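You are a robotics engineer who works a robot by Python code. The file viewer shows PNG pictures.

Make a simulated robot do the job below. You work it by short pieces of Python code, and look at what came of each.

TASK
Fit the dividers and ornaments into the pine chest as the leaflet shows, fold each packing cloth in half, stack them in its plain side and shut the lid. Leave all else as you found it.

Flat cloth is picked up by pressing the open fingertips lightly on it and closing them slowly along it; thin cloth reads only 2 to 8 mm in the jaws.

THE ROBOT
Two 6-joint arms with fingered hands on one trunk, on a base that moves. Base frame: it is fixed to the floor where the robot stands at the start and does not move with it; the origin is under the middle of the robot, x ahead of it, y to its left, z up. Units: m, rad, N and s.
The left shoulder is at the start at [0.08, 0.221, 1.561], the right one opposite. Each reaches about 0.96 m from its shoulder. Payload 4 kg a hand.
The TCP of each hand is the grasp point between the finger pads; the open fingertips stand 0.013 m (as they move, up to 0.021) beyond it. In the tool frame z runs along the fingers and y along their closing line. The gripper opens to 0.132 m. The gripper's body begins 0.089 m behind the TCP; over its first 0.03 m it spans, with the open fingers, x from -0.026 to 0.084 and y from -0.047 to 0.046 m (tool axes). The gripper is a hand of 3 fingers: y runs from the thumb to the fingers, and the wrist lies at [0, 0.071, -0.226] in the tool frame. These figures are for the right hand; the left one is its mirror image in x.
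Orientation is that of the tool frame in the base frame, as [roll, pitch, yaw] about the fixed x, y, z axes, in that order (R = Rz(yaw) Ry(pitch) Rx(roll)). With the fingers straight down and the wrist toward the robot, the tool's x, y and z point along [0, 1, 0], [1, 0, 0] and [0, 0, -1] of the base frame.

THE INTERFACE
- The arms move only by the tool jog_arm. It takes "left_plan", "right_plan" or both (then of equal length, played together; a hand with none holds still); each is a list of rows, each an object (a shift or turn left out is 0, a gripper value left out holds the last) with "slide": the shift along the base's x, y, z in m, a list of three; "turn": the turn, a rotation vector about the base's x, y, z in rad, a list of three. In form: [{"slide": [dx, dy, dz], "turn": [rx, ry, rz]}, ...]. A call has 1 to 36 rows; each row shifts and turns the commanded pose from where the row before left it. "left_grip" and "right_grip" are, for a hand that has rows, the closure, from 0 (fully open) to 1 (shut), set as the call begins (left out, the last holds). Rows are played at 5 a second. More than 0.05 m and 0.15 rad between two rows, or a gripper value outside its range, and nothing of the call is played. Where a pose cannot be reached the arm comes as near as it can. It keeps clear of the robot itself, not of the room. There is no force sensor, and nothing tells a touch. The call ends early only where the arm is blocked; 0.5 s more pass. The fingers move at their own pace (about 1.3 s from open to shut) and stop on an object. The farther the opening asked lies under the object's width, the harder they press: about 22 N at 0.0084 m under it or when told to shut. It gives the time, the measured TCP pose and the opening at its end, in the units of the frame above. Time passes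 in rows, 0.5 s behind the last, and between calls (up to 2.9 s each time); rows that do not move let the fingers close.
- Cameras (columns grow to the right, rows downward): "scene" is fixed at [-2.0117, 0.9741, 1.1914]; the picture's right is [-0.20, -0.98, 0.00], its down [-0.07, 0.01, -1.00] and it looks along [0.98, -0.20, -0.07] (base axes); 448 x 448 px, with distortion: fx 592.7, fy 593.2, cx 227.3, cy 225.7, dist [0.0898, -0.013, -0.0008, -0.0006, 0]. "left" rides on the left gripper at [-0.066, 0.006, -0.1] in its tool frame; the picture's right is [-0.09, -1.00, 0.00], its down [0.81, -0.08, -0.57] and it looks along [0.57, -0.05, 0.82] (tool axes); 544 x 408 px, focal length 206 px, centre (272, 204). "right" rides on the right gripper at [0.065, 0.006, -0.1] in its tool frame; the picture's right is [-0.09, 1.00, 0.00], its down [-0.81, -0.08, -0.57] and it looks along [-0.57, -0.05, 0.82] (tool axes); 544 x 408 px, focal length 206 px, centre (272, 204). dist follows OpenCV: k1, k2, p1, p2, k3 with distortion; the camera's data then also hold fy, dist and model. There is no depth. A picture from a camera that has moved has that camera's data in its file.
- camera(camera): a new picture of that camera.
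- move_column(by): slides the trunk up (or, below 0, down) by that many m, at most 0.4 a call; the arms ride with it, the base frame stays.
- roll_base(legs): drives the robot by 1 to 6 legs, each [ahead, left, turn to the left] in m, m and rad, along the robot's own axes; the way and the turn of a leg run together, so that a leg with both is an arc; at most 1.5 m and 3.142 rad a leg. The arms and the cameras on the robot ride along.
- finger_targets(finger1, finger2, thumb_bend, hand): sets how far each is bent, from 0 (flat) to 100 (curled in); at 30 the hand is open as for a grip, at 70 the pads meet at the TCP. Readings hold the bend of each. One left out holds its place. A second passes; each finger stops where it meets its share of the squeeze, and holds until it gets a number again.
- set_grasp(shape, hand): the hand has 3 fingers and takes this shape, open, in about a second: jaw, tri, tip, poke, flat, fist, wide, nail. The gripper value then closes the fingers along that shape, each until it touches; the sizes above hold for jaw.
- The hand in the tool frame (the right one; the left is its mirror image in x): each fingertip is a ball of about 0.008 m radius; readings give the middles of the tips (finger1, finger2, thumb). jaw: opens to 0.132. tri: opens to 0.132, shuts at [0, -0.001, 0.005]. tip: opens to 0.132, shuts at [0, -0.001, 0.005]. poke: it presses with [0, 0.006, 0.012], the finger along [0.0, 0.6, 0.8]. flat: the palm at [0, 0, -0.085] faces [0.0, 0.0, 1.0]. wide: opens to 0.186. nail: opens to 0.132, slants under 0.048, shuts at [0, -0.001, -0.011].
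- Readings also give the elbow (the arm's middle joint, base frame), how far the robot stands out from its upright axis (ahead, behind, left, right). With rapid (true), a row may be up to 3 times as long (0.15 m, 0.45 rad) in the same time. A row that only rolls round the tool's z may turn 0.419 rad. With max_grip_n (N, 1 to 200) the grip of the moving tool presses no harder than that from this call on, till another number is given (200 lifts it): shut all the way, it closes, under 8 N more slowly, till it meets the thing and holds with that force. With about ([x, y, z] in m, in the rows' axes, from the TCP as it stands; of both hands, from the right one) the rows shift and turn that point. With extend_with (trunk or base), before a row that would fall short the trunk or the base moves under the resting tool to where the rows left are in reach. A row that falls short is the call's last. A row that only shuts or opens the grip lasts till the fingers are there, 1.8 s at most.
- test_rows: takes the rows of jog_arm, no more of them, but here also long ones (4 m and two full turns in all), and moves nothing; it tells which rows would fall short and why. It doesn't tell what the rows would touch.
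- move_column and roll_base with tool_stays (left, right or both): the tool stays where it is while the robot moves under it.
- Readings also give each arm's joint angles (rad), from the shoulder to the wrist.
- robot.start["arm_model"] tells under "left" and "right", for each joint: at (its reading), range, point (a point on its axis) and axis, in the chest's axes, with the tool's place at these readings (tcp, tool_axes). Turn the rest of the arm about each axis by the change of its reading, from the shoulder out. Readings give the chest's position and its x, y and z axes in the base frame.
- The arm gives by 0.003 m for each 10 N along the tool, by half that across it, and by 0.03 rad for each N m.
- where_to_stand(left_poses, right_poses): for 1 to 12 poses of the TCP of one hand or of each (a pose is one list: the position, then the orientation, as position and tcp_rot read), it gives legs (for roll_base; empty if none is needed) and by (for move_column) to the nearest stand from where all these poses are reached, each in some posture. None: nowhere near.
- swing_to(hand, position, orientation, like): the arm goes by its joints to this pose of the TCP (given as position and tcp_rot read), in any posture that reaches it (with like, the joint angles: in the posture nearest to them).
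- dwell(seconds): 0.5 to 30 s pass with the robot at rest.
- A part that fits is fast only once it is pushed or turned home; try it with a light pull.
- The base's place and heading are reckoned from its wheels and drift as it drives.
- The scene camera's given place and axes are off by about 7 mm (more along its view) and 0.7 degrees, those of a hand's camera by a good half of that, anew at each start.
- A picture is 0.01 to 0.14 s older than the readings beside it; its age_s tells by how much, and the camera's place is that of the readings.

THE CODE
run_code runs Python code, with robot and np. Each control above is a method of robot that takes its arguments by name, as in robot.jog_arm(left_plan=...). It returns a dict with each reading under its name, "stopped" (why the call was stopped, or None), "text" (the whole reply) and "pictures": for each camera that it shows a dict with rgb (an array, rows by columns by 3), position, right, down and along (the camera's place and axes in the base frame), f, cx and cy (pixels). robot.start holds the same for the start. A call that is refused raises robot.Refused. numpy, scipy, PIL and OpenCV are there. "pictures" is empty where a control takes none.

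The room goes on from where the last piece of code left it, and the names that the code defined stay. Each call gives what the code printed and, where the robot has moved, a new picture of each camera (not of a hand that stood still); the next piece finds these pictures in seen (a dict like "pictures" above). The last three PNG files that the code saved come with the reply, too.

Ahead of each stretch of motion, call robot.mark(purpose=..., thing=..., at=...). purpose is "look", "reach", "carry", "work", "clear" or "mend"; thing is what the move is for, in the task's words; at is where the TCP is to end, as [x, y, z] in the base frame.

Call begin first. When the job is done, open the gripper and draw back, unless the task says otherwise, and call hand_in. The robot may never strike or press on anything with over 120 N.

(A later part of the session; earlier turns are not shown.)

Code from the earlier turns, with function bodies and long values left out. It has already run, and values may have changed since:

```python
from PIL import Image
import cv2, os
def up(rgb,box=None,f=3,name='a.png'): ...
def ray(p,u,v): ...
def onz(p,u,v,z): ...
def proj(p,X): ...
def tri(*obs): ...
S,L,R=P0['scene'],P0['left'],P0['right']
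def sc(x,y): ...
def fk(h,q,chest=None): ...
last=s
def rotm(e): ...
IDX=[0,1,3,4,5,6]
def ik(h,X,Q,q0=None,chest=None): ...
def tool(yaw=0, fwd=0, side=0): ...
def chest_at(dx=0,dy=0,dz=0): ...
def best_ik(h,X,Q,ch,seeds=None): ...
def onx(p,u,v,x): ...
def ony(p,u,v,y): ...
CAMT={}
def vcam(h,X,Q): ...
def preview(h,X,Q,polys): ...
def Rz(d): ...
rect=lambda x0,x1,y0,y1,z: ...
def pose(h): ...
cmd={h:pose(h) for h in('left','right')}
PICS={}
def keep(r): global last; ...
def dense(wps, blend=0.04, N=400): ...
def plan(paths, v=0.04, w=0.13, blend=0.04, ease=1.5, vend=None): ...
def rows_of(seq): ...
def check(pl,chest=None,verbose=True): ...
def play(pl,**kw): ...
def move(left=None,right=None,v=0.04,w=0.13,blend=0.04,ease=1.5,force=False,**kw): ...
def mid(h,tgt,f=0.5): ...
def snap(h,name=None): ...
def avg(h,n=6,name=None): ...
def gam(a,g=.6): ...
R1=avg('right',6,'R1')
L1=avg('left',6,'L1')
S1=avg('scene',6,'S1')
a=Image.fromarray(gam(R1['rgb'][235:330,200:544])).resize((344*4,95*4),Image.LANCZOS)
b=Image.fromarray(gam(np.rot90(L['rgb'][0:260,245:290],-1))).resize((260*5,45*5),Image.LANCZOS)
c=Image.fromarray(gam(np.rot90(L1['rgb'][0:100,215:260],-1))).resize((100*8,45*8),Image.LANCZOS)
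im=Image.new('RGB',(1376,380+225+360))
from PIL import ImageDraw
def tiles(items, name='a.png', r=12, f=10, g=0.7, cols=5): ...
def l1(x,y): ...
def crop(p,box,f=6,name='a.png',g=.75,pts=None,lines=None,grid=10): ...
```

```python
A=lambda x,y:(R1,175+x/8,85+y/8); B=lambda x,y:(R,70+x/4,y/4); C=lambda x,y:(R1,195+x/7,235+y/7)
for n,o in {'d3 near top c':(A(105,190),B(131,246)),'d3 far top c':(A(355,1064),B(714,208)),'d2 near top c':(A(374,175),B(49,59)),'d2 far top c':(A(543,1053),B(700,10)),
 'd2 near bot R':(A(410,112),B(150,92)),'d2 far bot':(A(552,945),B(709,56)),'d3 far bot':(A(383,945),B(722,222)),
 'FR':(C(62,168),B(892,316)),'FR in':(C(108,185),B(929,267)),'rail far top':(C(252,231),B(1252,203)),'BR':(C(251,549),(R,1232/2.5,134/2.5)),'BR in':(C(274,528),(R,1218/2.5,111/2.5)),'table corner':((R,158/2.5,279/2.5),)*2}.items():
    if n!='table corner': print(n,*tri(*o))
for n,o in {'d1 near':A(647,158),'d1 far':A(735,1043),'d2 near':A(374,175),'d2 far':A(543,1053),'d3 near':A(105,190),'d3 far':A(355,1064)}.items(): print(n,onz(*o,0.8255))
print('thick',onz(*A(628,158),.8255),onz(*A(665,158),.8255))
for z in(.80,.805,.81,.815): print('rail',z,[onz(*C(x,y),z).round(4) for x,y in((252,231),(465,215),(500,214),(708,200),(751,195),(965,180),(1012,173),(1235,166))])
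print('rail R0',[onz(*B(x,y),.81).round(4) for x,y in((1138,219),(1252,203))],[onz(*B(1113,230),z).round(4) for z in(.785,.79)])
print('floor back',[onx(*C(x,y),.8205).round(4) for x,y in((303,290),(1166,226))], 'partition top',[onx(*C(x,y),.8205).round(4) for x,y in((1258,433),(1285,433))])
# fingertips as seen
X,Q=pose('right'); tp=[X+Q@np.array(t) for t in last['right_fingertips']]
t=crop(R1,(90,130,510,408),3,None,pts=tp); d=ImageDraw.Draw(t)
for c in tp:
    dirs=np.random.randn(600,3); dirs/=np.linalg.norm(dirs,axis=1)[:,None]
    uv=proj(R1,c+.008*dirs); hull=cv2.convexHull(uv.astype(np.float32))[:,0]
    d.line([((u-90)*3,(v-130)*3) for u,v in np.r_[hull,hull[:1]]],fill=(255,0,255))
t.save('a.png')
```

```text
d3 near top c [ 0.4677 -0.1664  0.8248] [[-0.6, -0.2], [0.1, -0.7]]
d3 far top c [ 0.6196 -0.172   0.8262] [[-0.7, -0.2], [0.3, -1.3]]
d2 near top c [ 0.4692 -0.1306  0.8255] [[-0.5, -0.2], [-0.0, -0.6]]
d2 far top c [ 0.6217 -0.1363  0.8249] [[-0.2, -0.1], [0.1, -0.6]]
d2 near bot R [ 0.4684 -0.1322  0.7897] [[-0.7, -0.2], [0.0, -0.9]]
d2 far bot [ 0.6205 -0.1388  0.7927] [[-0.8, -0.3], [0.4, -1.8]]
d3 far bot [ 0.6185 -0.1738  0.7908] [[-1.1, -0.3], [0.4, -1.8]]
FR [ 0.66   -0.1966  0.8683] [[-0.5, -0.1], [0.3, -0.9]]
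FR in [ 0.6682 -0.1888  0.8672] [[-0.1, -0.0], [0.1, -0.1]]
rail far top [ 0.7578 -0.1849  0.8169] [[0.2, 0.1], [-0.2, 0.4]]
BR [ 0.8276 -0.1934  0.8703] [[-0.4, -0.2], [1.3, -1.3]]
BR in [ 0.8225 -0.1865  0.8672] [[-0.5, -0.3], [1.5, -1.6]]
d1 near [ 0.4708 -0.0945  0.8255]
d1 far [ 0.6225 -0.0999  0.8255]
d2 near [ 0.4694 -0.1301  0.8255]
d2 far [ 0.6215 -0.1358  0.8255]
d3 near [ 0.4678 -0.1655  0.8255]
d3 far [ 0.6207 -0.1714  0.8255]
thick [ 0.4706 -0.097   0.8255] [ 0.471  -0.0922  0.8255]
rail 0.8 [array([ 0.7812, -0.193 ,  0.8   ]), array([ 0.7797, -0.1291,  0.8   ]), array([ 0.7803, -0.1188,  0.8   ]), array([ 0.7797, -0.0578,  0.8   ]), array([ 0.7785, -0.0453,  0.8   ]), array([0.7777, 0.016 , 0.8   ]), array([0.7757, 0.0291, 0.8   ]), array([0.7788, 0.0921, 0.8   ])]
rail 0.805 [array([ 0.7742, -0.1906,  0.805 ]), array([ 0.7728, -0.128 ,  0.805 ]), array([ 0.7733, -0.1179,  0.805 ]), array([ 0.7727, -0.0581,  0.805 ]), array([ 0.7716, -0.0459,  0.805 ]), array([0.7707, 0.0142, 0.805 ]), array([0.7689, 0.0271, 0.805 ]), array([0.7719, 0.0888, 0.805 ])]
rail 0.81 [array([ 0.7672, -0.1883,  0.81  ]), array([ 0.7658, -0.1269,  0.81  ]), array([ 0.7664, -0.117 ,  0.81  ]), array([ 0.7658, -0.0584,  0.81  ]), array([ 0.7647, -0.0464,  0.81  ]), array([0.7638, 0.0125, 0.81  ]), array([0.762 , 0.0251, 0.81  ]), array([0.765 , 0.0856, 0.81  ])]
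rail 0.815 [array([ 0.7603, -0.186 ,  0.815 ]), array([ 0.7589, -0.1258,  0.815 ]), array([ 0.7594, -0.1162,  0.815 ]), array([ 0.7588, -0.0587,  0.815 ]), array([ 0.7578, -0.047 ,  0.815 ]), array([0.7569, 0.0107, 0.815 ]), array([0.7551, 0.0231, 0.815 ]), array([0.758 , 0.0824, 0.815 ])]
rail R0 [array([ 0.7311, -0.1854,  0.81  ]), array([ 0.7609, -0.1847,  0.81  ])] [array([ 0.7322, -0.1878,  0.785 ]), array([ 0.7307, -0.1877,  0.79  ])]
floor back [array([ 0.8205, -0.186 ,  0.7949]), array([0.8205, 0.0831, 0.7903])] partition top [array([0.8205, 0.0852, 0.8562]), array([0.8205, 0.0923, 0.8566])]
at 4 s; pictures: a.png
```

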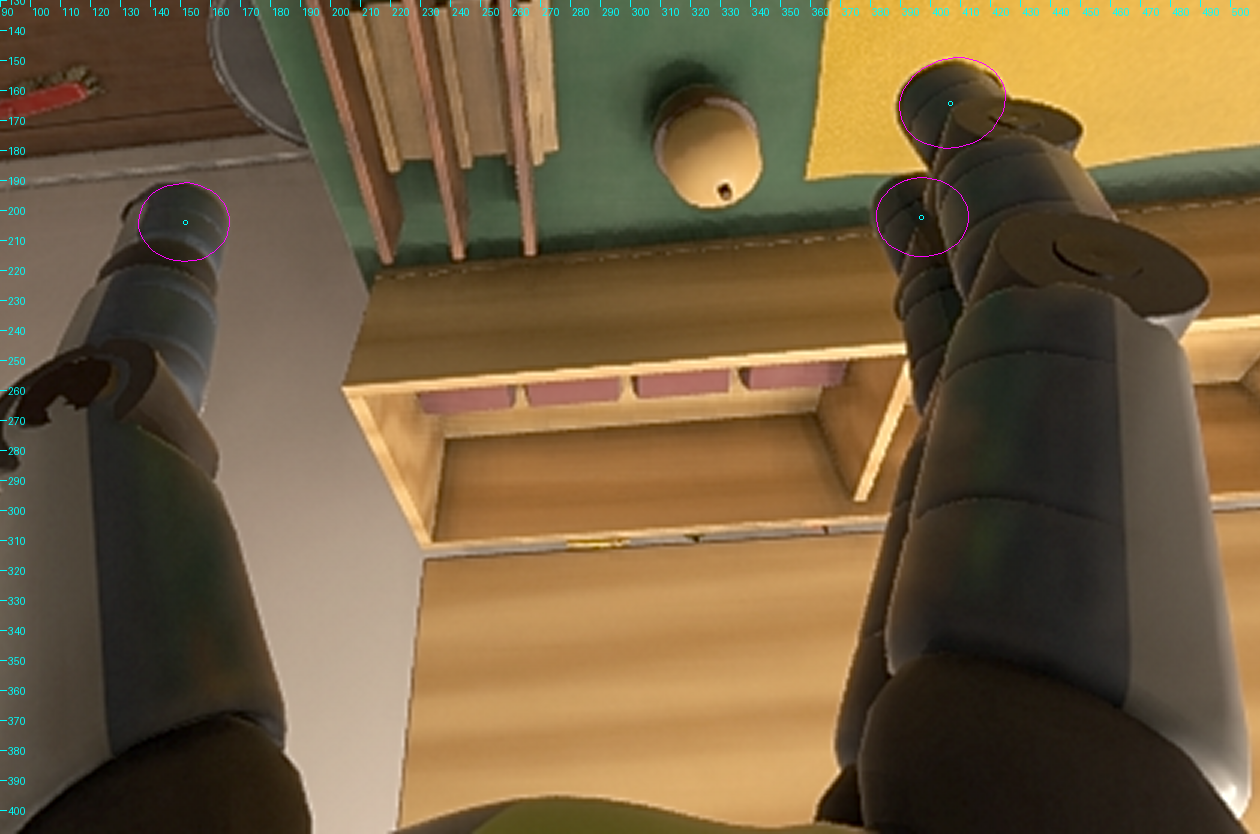

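```python
def reach(h,X,Q,ch):
    sg=1 if h=='right' else -1
    q,e=best_ik(h,X,Q,ch,seeds=[[0,.4,0,1,-.7*sg,-1.3,-1.2*sg],[0,.2,0,1.1,-.4*sg,-.8,-2.4*sg],[0,.4,0,1,0,-1.5,0]])
    return f'{np.round(X,3)} q={q[IDX].round(2)} e={e:.3f}'
for bx,by,dz in((.22,.17,0),(.22,.17,-.04),(.24,.17,0)):
    print('base',bx,by,dz); ch=chest_at(bx,by,dz)
    print('  now R',reach('right',*cmd['right'],ch)); print('  now L',reach('left',*cmd['left'],ch))
    for X in([.545,-.17,.825],[.545,-.17,.91],[.545,-.1,.91],[.745,.017,.825],[.745,.017,.92],[.745,-.12,.825],[.79,.05,.82],[.79,-.15,.82]):
        print('  ',reach('right',X,tool(90),ch))
for bx,by,dz in((.22,.17,-.15),(.22,.17,-.2),(.24,.17,-.15),(.28,.17,-.1)):
    print('base',bx,by,dz); ch=chest_at(bx,by,dz)
    for h,y,yw in(('right',-.1,90),('right',.09,90),('left',.18,-90),('left',.3,-90)):
        for z in(.81,.94): print('  ',h,reach(h,[.89,y,z],tool(yw),ch))
```

```text
base 0.22 0.17 0
  now R [ 0.495 -0.08   0.96 ] q=[-0.22 -0.53  2.11 -0.69 -1.69 -1.38] e=0.000
  now L [0.6  0.52 0.97] q=[ 0.87 -0.34  1.9   0.28 -1.48 -1.32] e=0.000
   [ 0.545 -0.17   0.825] q=[ 0.2  -0.28  1.54 -0.74 -1.21 -1.52] e=0.000
   [ 0.545 -0.17   0.91 ] q=[ 0.2  -0.34  1.85 -0.7  -1.4  -1.68] e=0.000
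   [ 0.545 -0.1    0.91 ] q=[-0.09 -0.35  1.86 -0.69 -1.58 -1.46] e=0.000
   [0.745 0.017 0.825] q=[-0.3   0.36  0.79 -0.67 -1.44 -1.08] e=0.000
   [0.745 0.017 0.92 ] q=[-0.3   0.24  1.26 -0.67 -1.71 -1.29] e=0.000
   [ 0.745 -0.12   0.825] q=[-0.    0.28  0.91 -0.73 -1.29 -1.32] e=0.000
   [0.79 0.05 0.82] q=[-0.34  0.68  0.21 -0.69 -1.24 -0.88] e=0.009
   [ 0.79 -0.15  0.82] q=[ 0.06  0.5   0.53 -0.79 -1.14 -1.25] e=0.000
base 0.22 0.17 -0.04
  now R [ 0.495 -0.08   0.96 ] q=[-0.22 -0.53  2.23 -0.71 -1.78 -1.45] e=0.000
  now L [0.6  0.52 0.97] q=[ 0.87 -0.35  2.02  0.28 -1.59 -1.29] e=0.000
   [ 0.545 -0.17   0.825] q=[ 0.2  -0.32  1.69 -0.71 -1.3  -1.6 ] e=0.000
   [ 0.545 -0.17   0.91 ] q=[ 0.2  -0.36  1.97 -0.69 -1.48 -1.76] e=0.000
   [ 0.545 -0.1    0.91 ] q=[-0.09 -0.37  1.98 -0.7  -1.66 -1.53] e=0.000
   [0.745 0.017 0.825] q=[-0.3   0.29  1.03 -0.66 -1.57 -1.18] e=0.000
   [0.745 0.017 0.92 ] q=[-0.3   0.23  1.4  -0.68 -1.81 -1.37] e=0.000
   [ 0.745 -0.12   0.825] q=[-0.    0.22  1.12 -0.71 -1.4  -1.42] e=0.000
   [0.79 0.05 0.82] q=[-0.34  0.52  0.65 -0.65 -1.47 -1.06] e=0.000
   [ 0.79 -0.15  0.82] q=[ 0.06  0.39  0.86 -0.73 -1.29 -1.41] e=0.000
base 0.24 0.17 0
  now R [ 0.495 -0.08   0.96 ] q=[-0.25 -0.58  2.14 -0.69 -1.69 -1.34] e=0.000
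  now L [0.6  0.52 0.97] q=[ 0.94 -0.37  1.92  0.29 -1.49 -1.39] e=0.000
   [ 0.545 -0.17   0.825] q=[ 0.21 -0.33  1.58 -0.74 -1.19 -1.52] e=0.000
   [ 0.545 -0.17   0.91 ] q=[ 0.21 -0.39  1.88 -0.7  -1.37 -1.69] e=0.000
   [ 0.545 -0.1    0.91 ] q=[-0.1  -0.41  1.89 -0.69 -1.57 -1.45] e=0.000
   [0.745 0.017 0.825] q=[-0.32  0.29  0.9  -0.66 -1.47 -1.09] e=0.000
   [0.745 0.017 0.92 ] q=[-0.32  0.18  1.34 -0.67 -1.74 -1.3 ] e=0.000
   [ 0.745 -0.12   0.825] q=[-0.    0.21  1.01 -0.73 -1.31 -1.34] e=0.000
   [0.79 0.05 0.82] q=[-0.35  0.58  0.39 -0.67 -1.32 -0.93] e=0.000
   [ 0.79 -0.15  0.82] q=[ 0.06  0.39  0.72 -0.76 -1.19 -1.31] e=0.000
base 0.22 0.17 -0.15
   right [ 0.89 -0.1   0.81] q=[-0.04  0.67  0.7  -0.7  -1.44 -1.41] e=0.000
   right [ 0.89 -0.1   0.94] q=[-0.04  0.62  1.17 -0.71 -1.76 -1.69] e=0.000
   right [0.89 0.09 0.81] q=[-0.34  0.92  0.21 -0.65 -1.43 -1.03] e=0.008
   right [0.89 0.09 0.94] q=[-0.34  0.74  0.95 -0.69 -1.88 -1.38] e=0.000
   left [0.89 0.18 0.81] q=[-0.44  0.94  0.21 -0.62 -1.46 -0.96] e=0.027
   left [0.89 0.18 0.94] q=[-0.45  0.87  0.72 -0.65 -1.86 -1.23] e=0.000
   left [0.89 0.3  0.81] q=[-0.27  0.82  0.4  -0.67 -1.48 -1.15] e=0.000
   left [0.89 0.3  0.94] q=[-0.27  0.69  1.05 -0.71 -1.87 -1.47] e=0.000
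base 0.22 0.17 -0.2
   right [ 0.89 -0.1   0.81] q=[-0.04  0.62  0.94 -0.7  -1.58 -1.53] e=0.000
   right [ 0.89 -0.1   0.94] q=[-0.04  0.64  1.27 -0.73 -1.86 -1.77] e=0.000
   right [0.89 0.09 0.81] q=[-0.34  0.79  0.62 -0.65 -1.67 -1.21] e=0.000
   right [0.89 0.09 0.94] q=[-0.34  0.78  0.99 -0.71 -1.92 -1.46] e=0.019
   left [0.89 0.18 0.81] q=[-0.45  1.    0.21 -0.62 -1.55 -1.01] e=0.007
   left [0.89 0.18 0.94] q=[-0.44  0.92  0.74 -0.67 -1.92 -1.3 ] e=0.014
   left [0.89 0.3  0.81] q=[-0.27  0.71  0.77 -0.67 -1.68 -1.31] e=0.000
   left [0.89 0.3  0.94] q=[-0.26  0.72  1.12 -0.73 -1.92 -1.56] e=0.014
base 0.24 0.17 -0.15
   right [ 0.89 -0.1   0.81] q=[-0.04  0.57  0.87 -0.7  -1.5  -1.46] e=0.000
   right [ 0.89 -0.1   0.94] q=[-0.04  0.55  1.28 -0.72 -1.8  -1.72] e=0.000
   right [0.89 0.09 0.81] q=[-0.36  0.78  0.48 -0.65 -1.56 -1.11] e=0.000
   right [0.89 0.09 0.94] q=[-0.35  0.68  1.06 -0.7  -1.92 -1.41] e=0.004
   left [0.89 0.18 0.81] q=[-0.46  0.93  0.21 -0.61 -1.49 -0.95] e=0.014
   left [0.89 0.18 0.94] q=[-0.46  0.79  0.86 -0.66 -1.92 -1.26] e=0.003
   left [0.89 0.3  0.81] q=[-0.28  0.68  0.68 -0.67 -1.58 -1.23] e=0.000
   left [0.89 0.3  0.94] q=[-0.28  0.62  1.16 -0.72 -1.91 -1.5 ] e=0.000
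base 0.28 0.17 -0.1
   right [ 0.89 -0.1   0.81] q=[-0.04  0.47  0.89 -0.7  -1.44 -1.4 ] e=0.000
   right [ 0.89 -0.1   0.94] q=[-0.04  0.42  1.35 -0.71 -1.75 -1.67] e=0.000
   right [0.89 0.09 0.81] q=[-0.38  0.67  0.53 -0.64 -1.52 -1.05] e=0.000
   right [0.89 0.09 0.94] q=[-0.38  0.54  1.15 -0.68 -1.91 -1.36] e=0.000
   left [0.89 0.18 0.81] q=[-0.49  0.85  0.21 -0.61 -1.44 -0.88] e=0.012
   left [0.89 0.18 0.94] q=[-0.49  0.65  0.98 -0.65 -1.92 -1.22] e=0.000
   left [0.89 0.3  0.81] q=[-0.3   0.57  0.71 -0.66 -1.54 -1.17] e=0.000
   left [0.89 0.3  0.94] q=[-0.3   0.49  1.24 -0.7  -1.88 -1.45] e=0.000
at 4 s; pictures: none, as the robot has not moved
```

```python
robot.mark(purpose='reach',thing='dividers',at=[0.545,-0.098,0.825])
r=keep(robot.roll_base(legs=[[0.05,0.17,0],[0.19,0,0]],tool_stays='both')); print(r['text'])
for h in cmd: cmd[h]=pose(h)
R2=avg('right',4,'R2'); L2=avg('left',4,'L2')
```

```text
clock: 12.6
left_position: [0.594, 0.5196, 0.9717]
left_tcp_rot: [2.145, 0.002, 1.133]
left_grip_width: 0.1318
left_shape: jaw
left_bend: [30.0, 30.0, 30.0]
left_fingertips: [[-0.0123, 0.0733, 0.0047], [0.0122, 0.0741, 0.0045], [-0.0003, -0.0751, 0.0034]]
left_joint angles: [0.949, -0.372, 0.0, 1.925, 0.295, -1.501, -1.398]
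left_elbow: [0.258, 0.306, 1.197]
right_position: [0.4892, -0.0799, 0.9615]
right_tcp_rot: [-3.142, 0.047, -3.138]
right_grip_width: 0.1318
right_shape: jaw
right_bend: [30.0, 30.0, 30.0]
right_fingertips: [[0.0121, 0.0734, 0.0048], [-0.0128, 0.0742, 0.0045], [-0.0001, -0.0747, 0.0041]]
right_joint angles: [-0.269, -0.581, 0.0, 2.149, -0.688, -1.7, -1.335]
right_elbow: [0.148, -0.1, 1.226]
trunk travel left (down, up): [-0.813, 0.027]
robot x, y, heading: [0.2338, 0.1662, -0.0]
stands out: [0.42, 0.29, 0.48, 0.33]
chest position: [0.2369, 0.1673, 1.5605]
chest axes: [[1.0, -0.0007, -0.0002], [0.0007, 1.0, 0.0], [0.0002, 0.0, 1.0]]
at 13 s; pictures: scene, right, left
```

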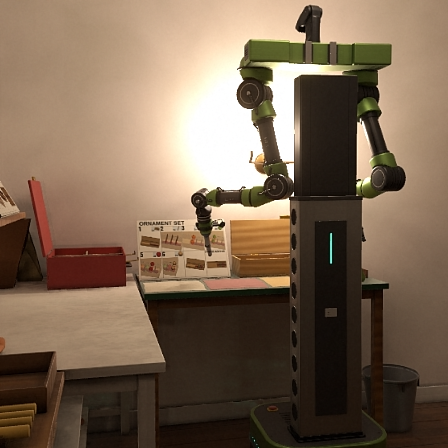

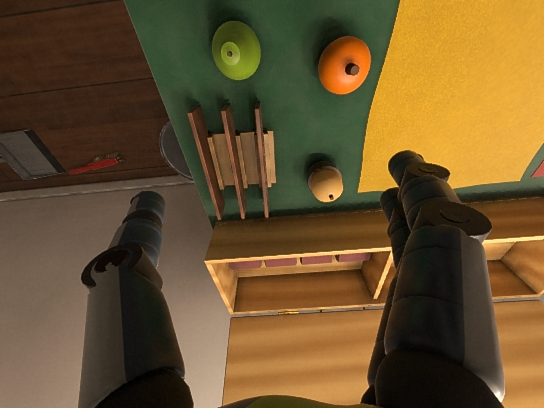

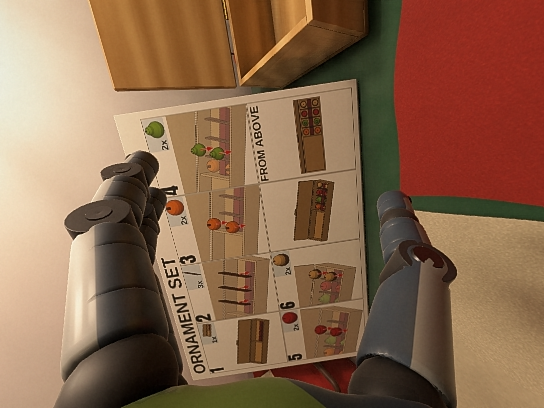

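```python
def track(p,q,uvs,win=15):
    a=cv2.cvtColor(p['rgb'],cv2.COLOR_RGB2GRAY); b=cv2.cvtColor(q['rgb'],cv2.COLOR_RGB2GRAY)
    n,st,er=cv2.calcOpticalFlowPyrLK(a,b,np.float32(uvs)-.5,None,winSize=(win,win),maxLevel=2); return n+.5
pts=[(A(647,158)[1:],.8255),(A(735,1043)[1:],.8255),(A(105,190)[1:],.8255),(A(355,1064)[1:],.8255),(C(62,168)[1:],.868),(C(251,549)[1:],.868),((359,190),.78),(C(1272,433)[1:],.856),((352,63),.84)]
n=track(R1,R2,[p for p,z in pts])
for (p,z),m in zip(pts,n): print(onz(R1,*p,z),onz(R2,*m,z),((onz(R2,*m,z)-onz(R1,*p,z))*1000).round(1))
d1=(onz(R2,*n[0],.8255)+onz(R2,*n[1],.8255))/2; dv=onz(R2,*n[1],.8255)-onz(R2,*n[0],.8255); yw=np.degrees(np.arctan2(dv[1],dv[0])); print(d1,yw)
robot.mark(purpose='reach',thing='first divider',at=[d1[0],d1[1],0.826])
r=move(right=[([d1[0],d1[1],0.875],tool(90+yw))],v=0.025,right_grip=0.86)
print(last['right_fingertips'],last['right_bend'])
R3=avg('right',4,'R3'); up(R3['rgb'],None,2.5,'a.png')
```

```text
[ 0.4708 -0.0945  0.8255] [ 0.4716 -0.0944  0.8255] [0.8 0.1 0. ]
[ 0.6225 -0.0999  0.8255] [ 0.6235 -0.0996  0.8255] [1.  0.3 0. ]
[ 0.4678 -0.1655  0.8255] [ 0.4684 -0.1654  0.8255] [0.6 0.1 0. ]
[ 0.6207 -0.1714  0.8255] [ 0.6219 -0.1711  0.8255] [1.1 0.2 0. ]
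[ 0.6607 -0.1962  0.868 ] [ 0.6618 -0.1959  0.868 ] [1.1 0.3 0. ]
[ 0.8336 -0.1942  0.868 ] [ 0.8344 -0.1935  0.868 ] [0.9 0.7 0. ]
[0.6224 0.0494 0.78  ] [0.6234 0.0494 0.78  ] [0.9 0.1 0. ]
[0.8213 0.0892 0.856 ] [0.8224 0.0899 0.856 ] [1.1 0.7 0. ]
[ 0.4426 -0.0051  0.84  ] [ 0.4431 -0.0051  0.84  ] [0.5 0.  0. ]
[ 0.5476 -0.097   0.8255] -1.9561895519046058
right 6 rows, worst ik 0.0 min [-0.26 -0.57  1.75 -0.69 -1.7  -1.36] max [-0.11 -0.35  2.14 -0.69 -1.54 -1.35]
right at [ 0.5488 -0.0964  0.8748] err mm [ 1.2  0.6 -0.2] rot err [ 0.001 -0.004  0.001] w 0.0171
[[0.0127, 0.0177, 0.005], [-0.0121, 0.0169, 0.0048], [0.0003, -0.0172, 0.0041]] [65.0, 65.0, 65.0]
at 15 s; pictures: scene, right, a.png
```

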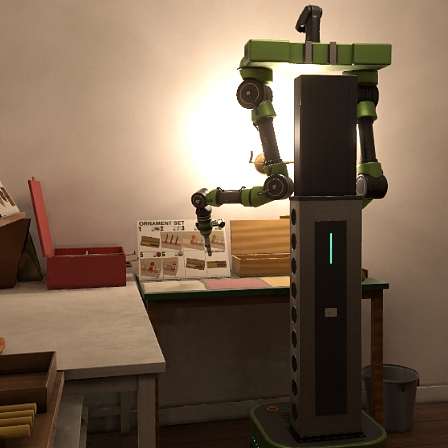

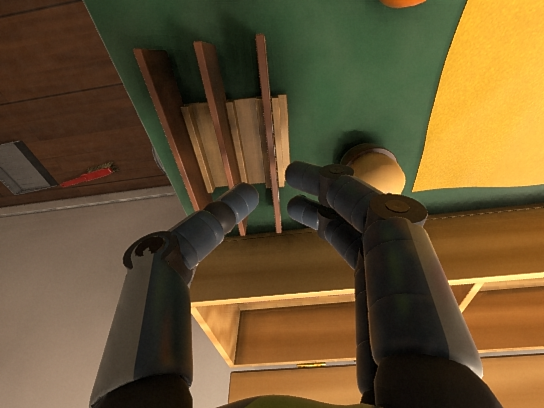

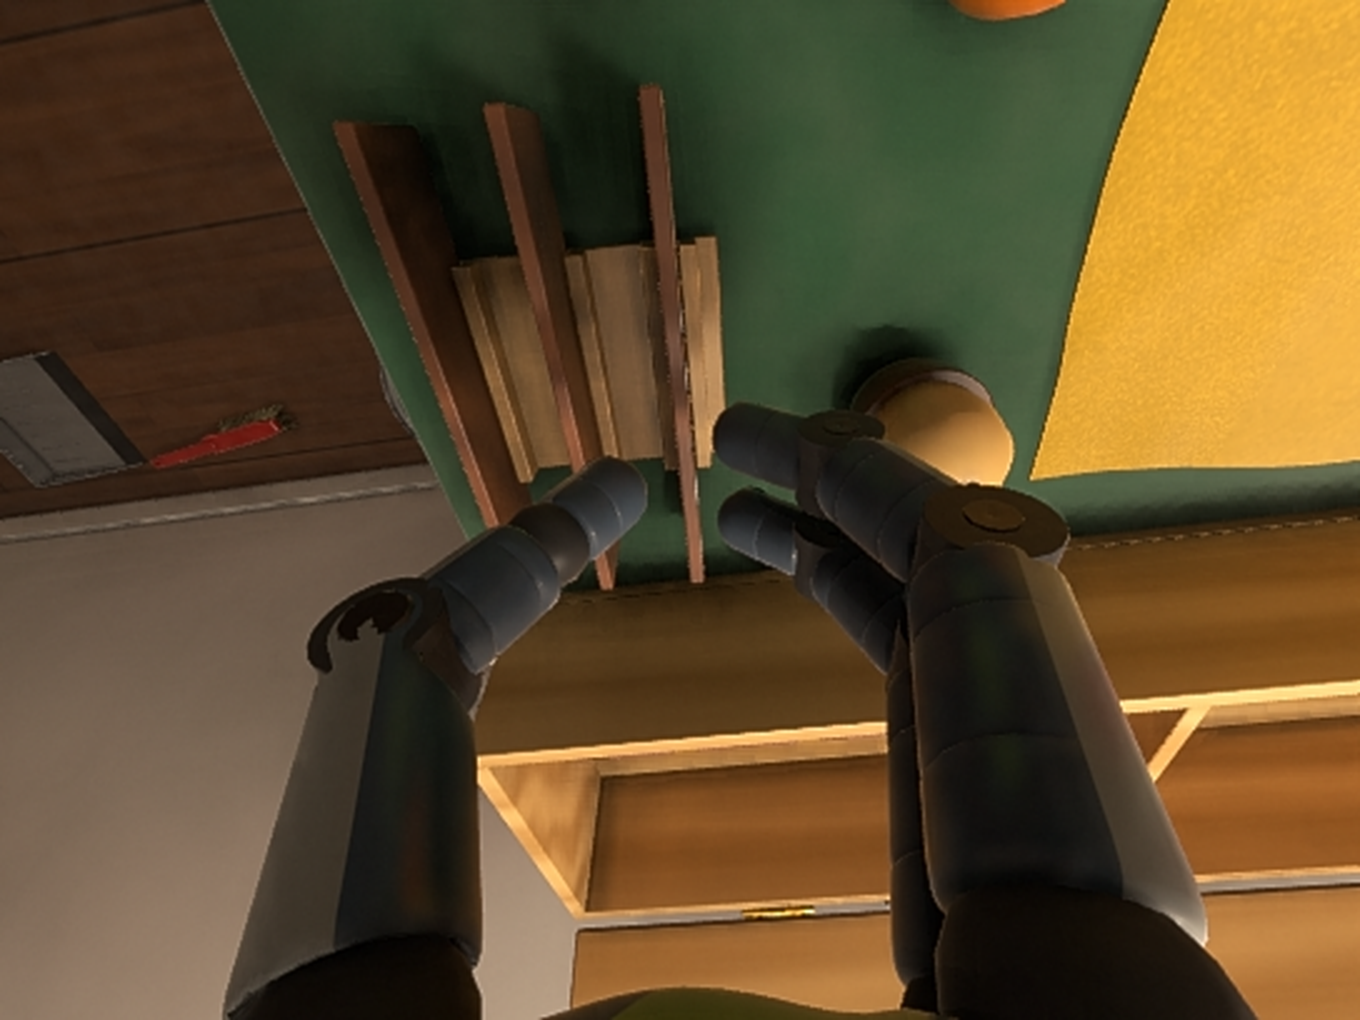

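```python
CT=CAMT['right']; pc=dict(CT,f=206.4,cx=272.,cy=204.)
for nm,(u,v),xx in (('DIP65',(842/2.5,428/2.5),.0215),('PIP65',(993/2.5,516/2.5),.0235),('DIP30',(1068/2.5,423/2.5),.0215),('PIP30',(1138/2.5,546/2.5),.0235),('thIP65',(362/2.5,625/2.5),.012),('thIP30',(272/2.5,660/2.5),.012)):
    print(nm,onx(pc,u,v,xx))
print('disc DIP edges',onx(pc,798/2.5,430/2.5,.0215),onx(pc,885/2.5,428/2.5,.0215),' PIP',onx(pc,920/2.5,520/2.5,.0235),onx(pc,1070/2.5,530/2.5,.0235))
g=[(R3,651/2.5,87/2.5,'d1n'),(R3,697/2.5,582/2.5,'d1f'),(R3,494/2.5,104/2.5,'d2n'),(R3,606/2.5,589/2.5,'d2f'),(R3,344/2.5,123/2.5,'d3n'),
   (R2,*n[0],'d1n'),(R2,*n[1],'d1f'),(R2,*(track(R1,R2,[A(374,175)[1:]])[0]),'d2n'),(R2,*(track(R1,R2,[A(543,1053)[1:]])[0]),'d2f'),(R2,*n[2],'d3n')]
tiles(g)
for i in range(5): print(g[i][3],*tri(g[i][:3],g[i+5][:3]), onz(*g[i][:3],.8255))
```

```text
DIP65 [ 0.0215  0.031  -0.0159]
PIP65 [ 0.0235  0.0417 -0.0466]
DIP30 [ 0.0215  0.0667 -0.0207]
PIP30 [ 0.0235  0.054  -0.0539]
thIP65 [ 0.012  -0.0452 -0.047 ]
thIP30 [ 0.012  -0.0553 -0.0525]
disc DIP edges [ 0.0215  0.0234 -0.0153] [ 0.0215  0.0381 -0.0172]  PIP [ 0.0235  0.0329 -0.0464] [ 0.0235  0.0488 -0.0503]
d1n [ 0.472  -0.0942  0.8242] [[-0.6, -0.0], [0.4, 0.0]] [ 0.4721 -0.0938  0.8255]
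d1f [ 0.6346 -0.1007  0.8125] [[-0.2, 0.2], [0.2, -0.2]] [ 0.6222 -0.0995  0.8255]
d2n [ 0.4706 -0.13    0.8244] [[-0.5, 0.1], [0.3, -0.1]] [ 0.4706 -0.1294  0.8255]
d2f [ 0.6296 -0.1379  0.8171] [[0.3, 0.3], [-0.2, -0.2]] [ 0.6214 -0.1355  0.8255]
d3n [ 0.4693 -0.1669  0.8214] [[-0.1, 0.1], [0.1, -0.0]] [ 0.4697 -0.1647  0.8255]
at 15 s; pictures: a.png
```

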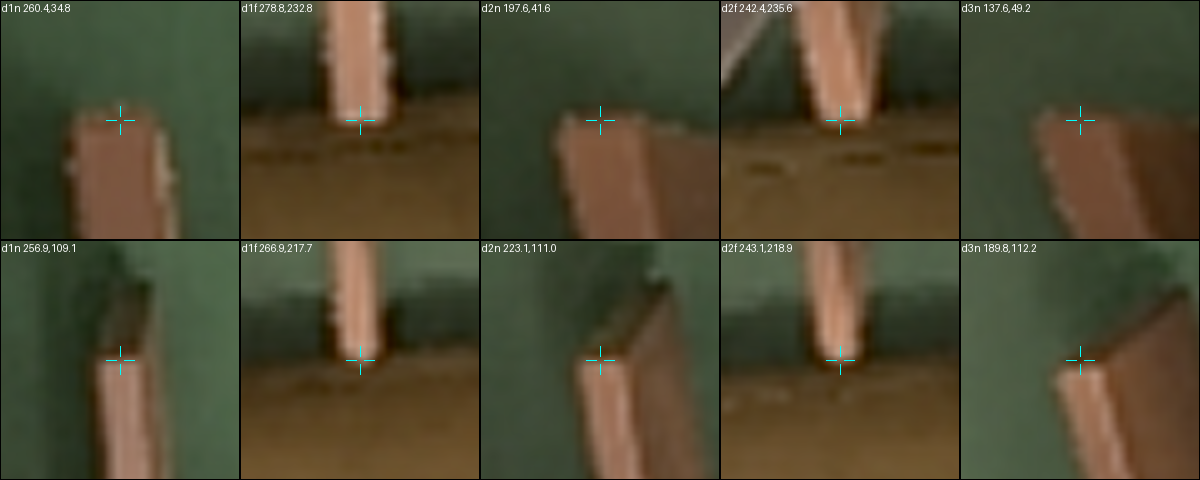

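```python
def sync(*hs):
    for h in hs or ('left','right'): cmd[h]=pose(h)
def grip(h,c,n=1,**kw):
    r=keep(robot.jog_arm(**{h+'_plan':[{}]*n,h+'_grip':c},**kw)); print(h,'width',last[h+'_grip_width'],last[h+'_fingertips'],last[h+'_bend'],last[h+'_position']); return r
sync('right')
move(right=[([0.5474,-0.0968,0.824],tool(90-2.1))],v=0.02)
grip('right',1.0)
R4=avg('right',4,'R4'); up(R4['rgb'],None,2.5,'a.png')
```

```text
right 5 rows, worst ik 0.0 min [-0.12 -0.35  1.55 -0.7  -1.53 -1.35] max [-0.12 -0.3   1.75 -0.69 -1.43 -1.25]
right at [ 0.5472 -0.0963  0.8244] err mm [-0.2  0.5  0.4] rot err [ 0.    -0.002  0.002] w 0.018
right width 0.0013 [[0.0123, 0.008, 0.0052], [-0.012, 0.0076, 0.0048], [-0.0002, -0.0081, 0.0038]] [70.0, 70.0, 72.0] [0.547, -0.0961, 0.8244]
at 18 s; pictures: scene, right, a.png
```

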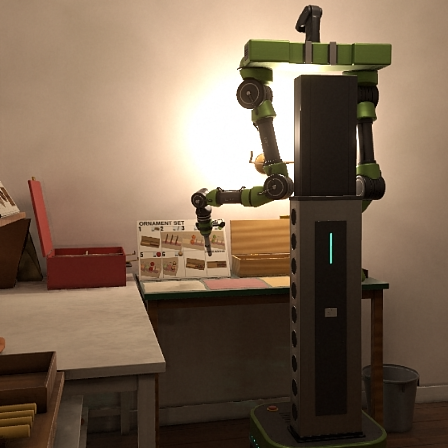

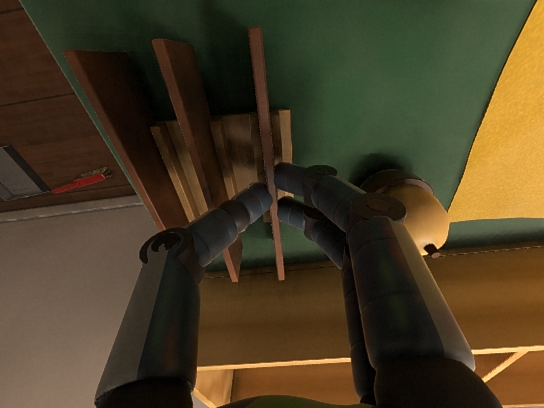

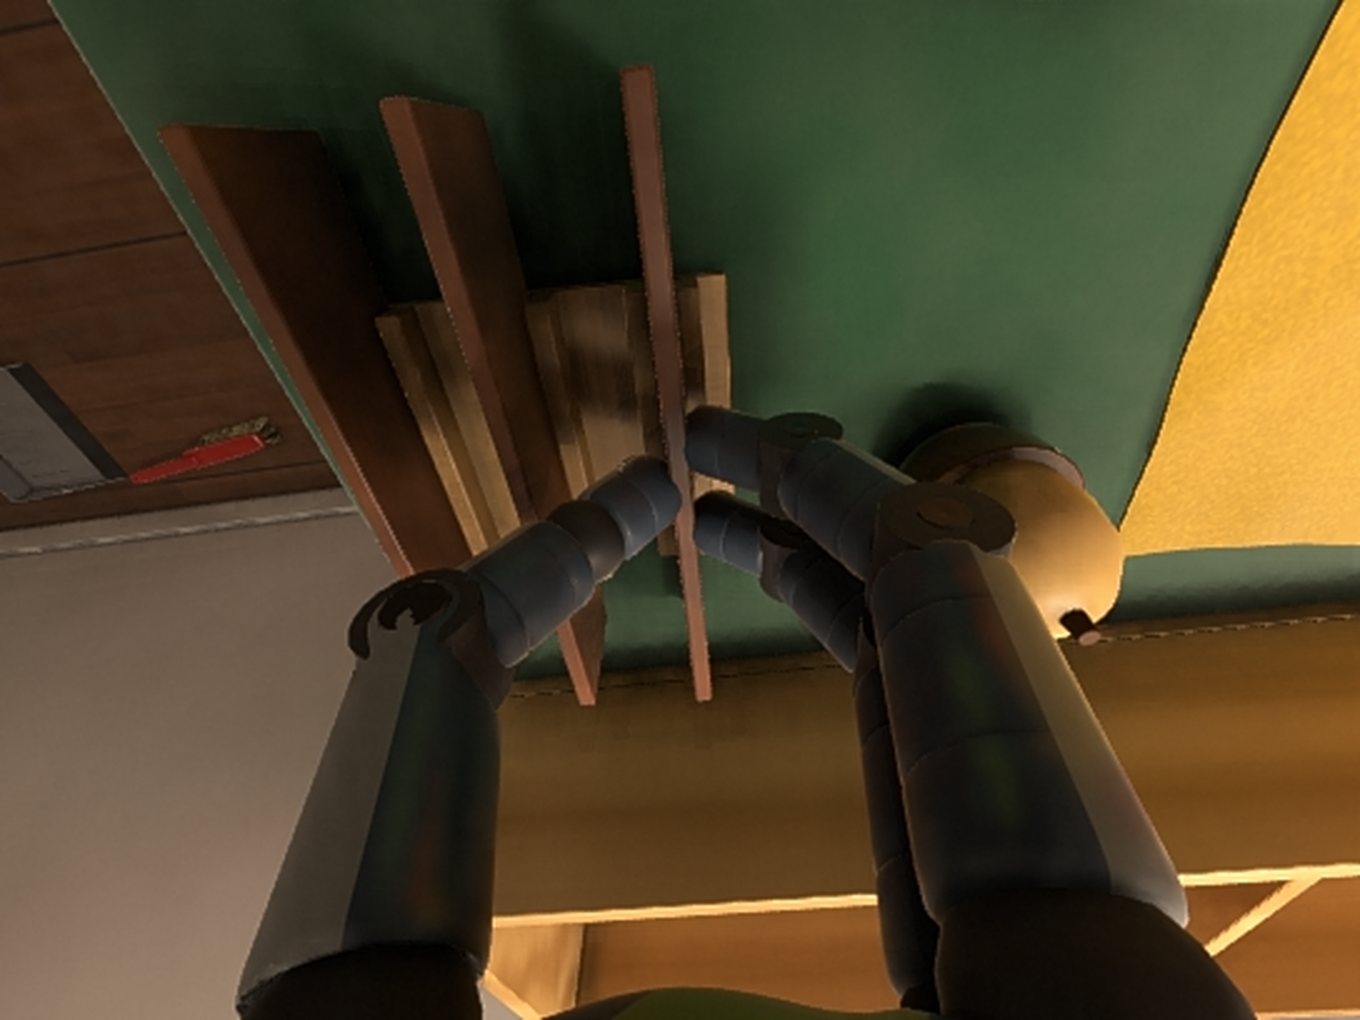

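```python
o3={'d1n':(259.9,33.8),'d1f':(278.7,233.3),'d2n':(196.8,40.8),'d2f':(242.4,236.2),'d3n':(137.2,48.2)}
o2={'d1n':(256.7,109.1),'d1f':(266.9,218.0),'d2n':(222.9,111.0),'d2f':(243.1,219.2),'d3n':(189.7,112.7)}
o4={'d1n':(254.7,26.6),'d1f':(281.4,280.4),'d2n':(157.7,39.0),'d2f':(235.2,282),'d3n':(69.4,50.6)}
tiles([(R4,*v,k) for k,v in o4.items()])
for k in o3: print(k,*tri((R2,*o2[k]),(R3,*o3[k]),(R4,*o4[k])),onz(R4,*o4[k],.8245))
X,Q=pose('right')
for z in(.8215,.823,.8245,.826):
    a,b=onz(R4,*o4['d1n'],z),onz(R4,*o4['d1f'],z); print(z,np.linalg.norm(a-b),Q.T@(a-X),Q.T@(b-X),onz(R4,*o4['d1n'],z)-onz(R4,*o4['d2n'],z))
crop(R4,(235,145,315,225),12,'b.png')
```

```text
d1n [ 0.4716 -0.094   0.8259] [[0.6, 0.0], [-0.0, -0.2], [-1.6, 0.3]] [ 0.4715 -0.0935  0.8245]
d1f [ 0.6236 -0.0994  0.8254] [[0.1, -0.3], [0.3, 0.5], [-0.6, -0.0]] [ 0.625  -0.099   0.8245]
d2n [ 0.4704 -0.1301  0.8249] [[0.3, -0.2], [-0.2, 0.4], [-0.5, -0.2]] [ 0.4704 -0.1301  0.8245]
d2f [ 0.6256 -0.1366  0.8223] [[-0.2, -0.2], [0.1, 0.3], [0.2, 0.0]] [ 0.6224 -0.1358  0.8245]
d3n [ 0.4692 -0.1661  0.8235] [[0.3, -0.2], [-0.4, 0.6], [-0.2, -0.4]] [ 0.4695 -0.1653  0.8245]
0.8215 0.1582825180741448 [ 0.0759 -0.0001  0.0027] [-0.0824 -0.0005  0.0031] [0.0011 0.0378 0.    ]
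0.823 0.15595026093159856 [ 0.0757 -0.      0.0012] [-0.0802 -0.0004  0.0016] [0.0011 0.0372 0.    ]
0.8245 0.15361800378905216 [ 0.0756  0.0001 -0.0003] [-0.078  -0.0003  0.0001] [0.0011 0.0367 0.    ]
0.826 0.1512857466465059 [ 0.0754  0.0002 -0.0018] [-0.0759 -0.0002 -0.0014] [0.001  0.0361 0.    ]
at 18 s; pictures: a.png, b.png
```

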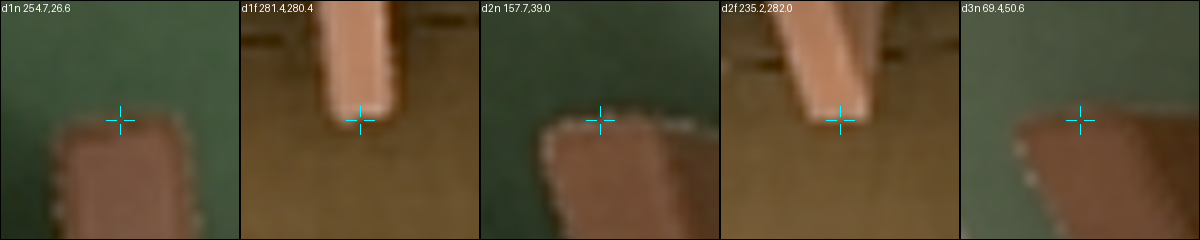

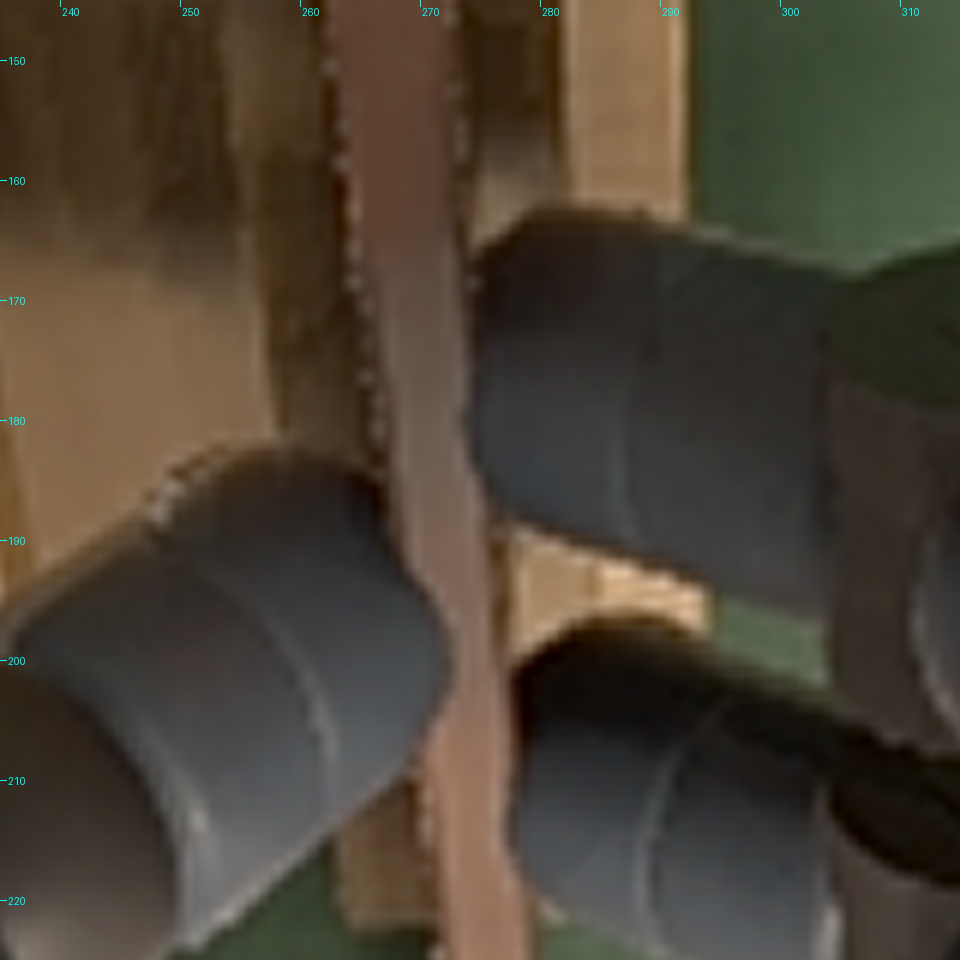

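```python
sync('right'); X0=cmd['right'][0]
robot.mark(purpose='carry',thing='first divider',at=[0.746,0.017,0.827])
move(right=[(X0+[0,0,0.035],cmd['right'][1]),([0.565,-0.085,0.925],tool(89)),([0.746,0.0175,0.915],tool(90.2))],v=[0.015,0.03,0.035],blend=[0.015,0.03])
R5=avg('right',4,'R5'); up(R5['rgb'],None,2.5,'a.png'); print(last['right_fingertips'])
```

```text
right 12 rows, worst ik 0.0 min [-0.32 -0.34  1.28 -0.7  -1.74 -1.41] max [-0.12  0.22  1.84 -0.66 -1.42 -1.25]
right at [0.7465 0.0173 0.9142] err mm [ 0.5 -0.2 -0.8] rot err [-0.004  0.007 -0.005] w 0.0013
[[0.0123, 0.008, 0.0052], [-0.012, 0.0076, 0.0048], [-0.0002, -0.0081, 0.0038]]
at 21 s; pictures: scene, right, a.png
```

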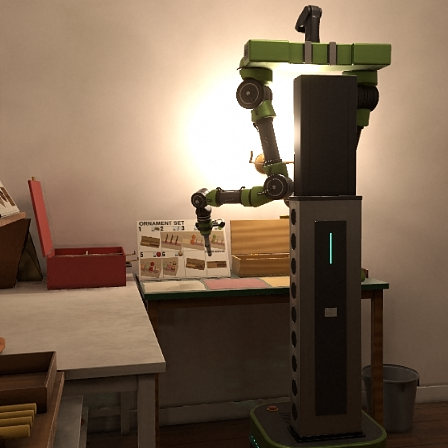

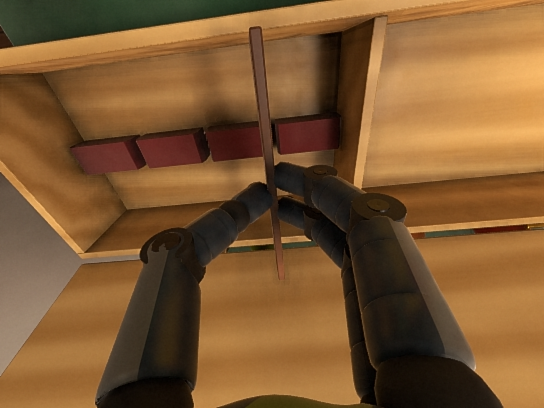

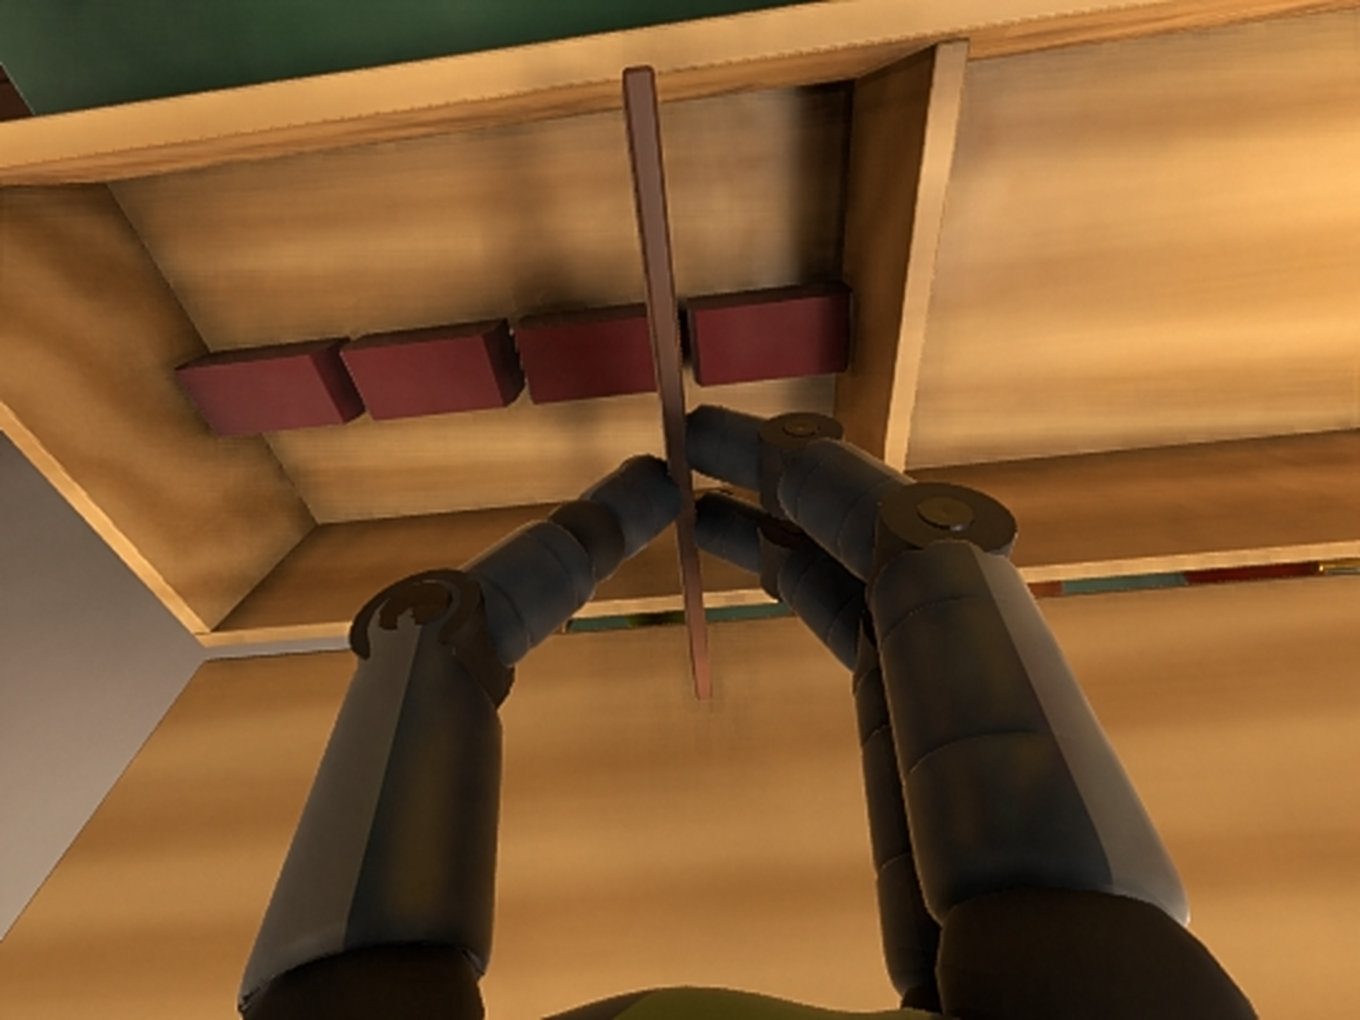

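```python
crop(R5,(190,0,400,180),6,'a.png')
crop(R5,(0,30,220,280),5,'b.png')
crop(R5,(210,170,544,300),4,'c.png')
```

```text
at 21 s; pictures: a.png, b.png, c.png
```

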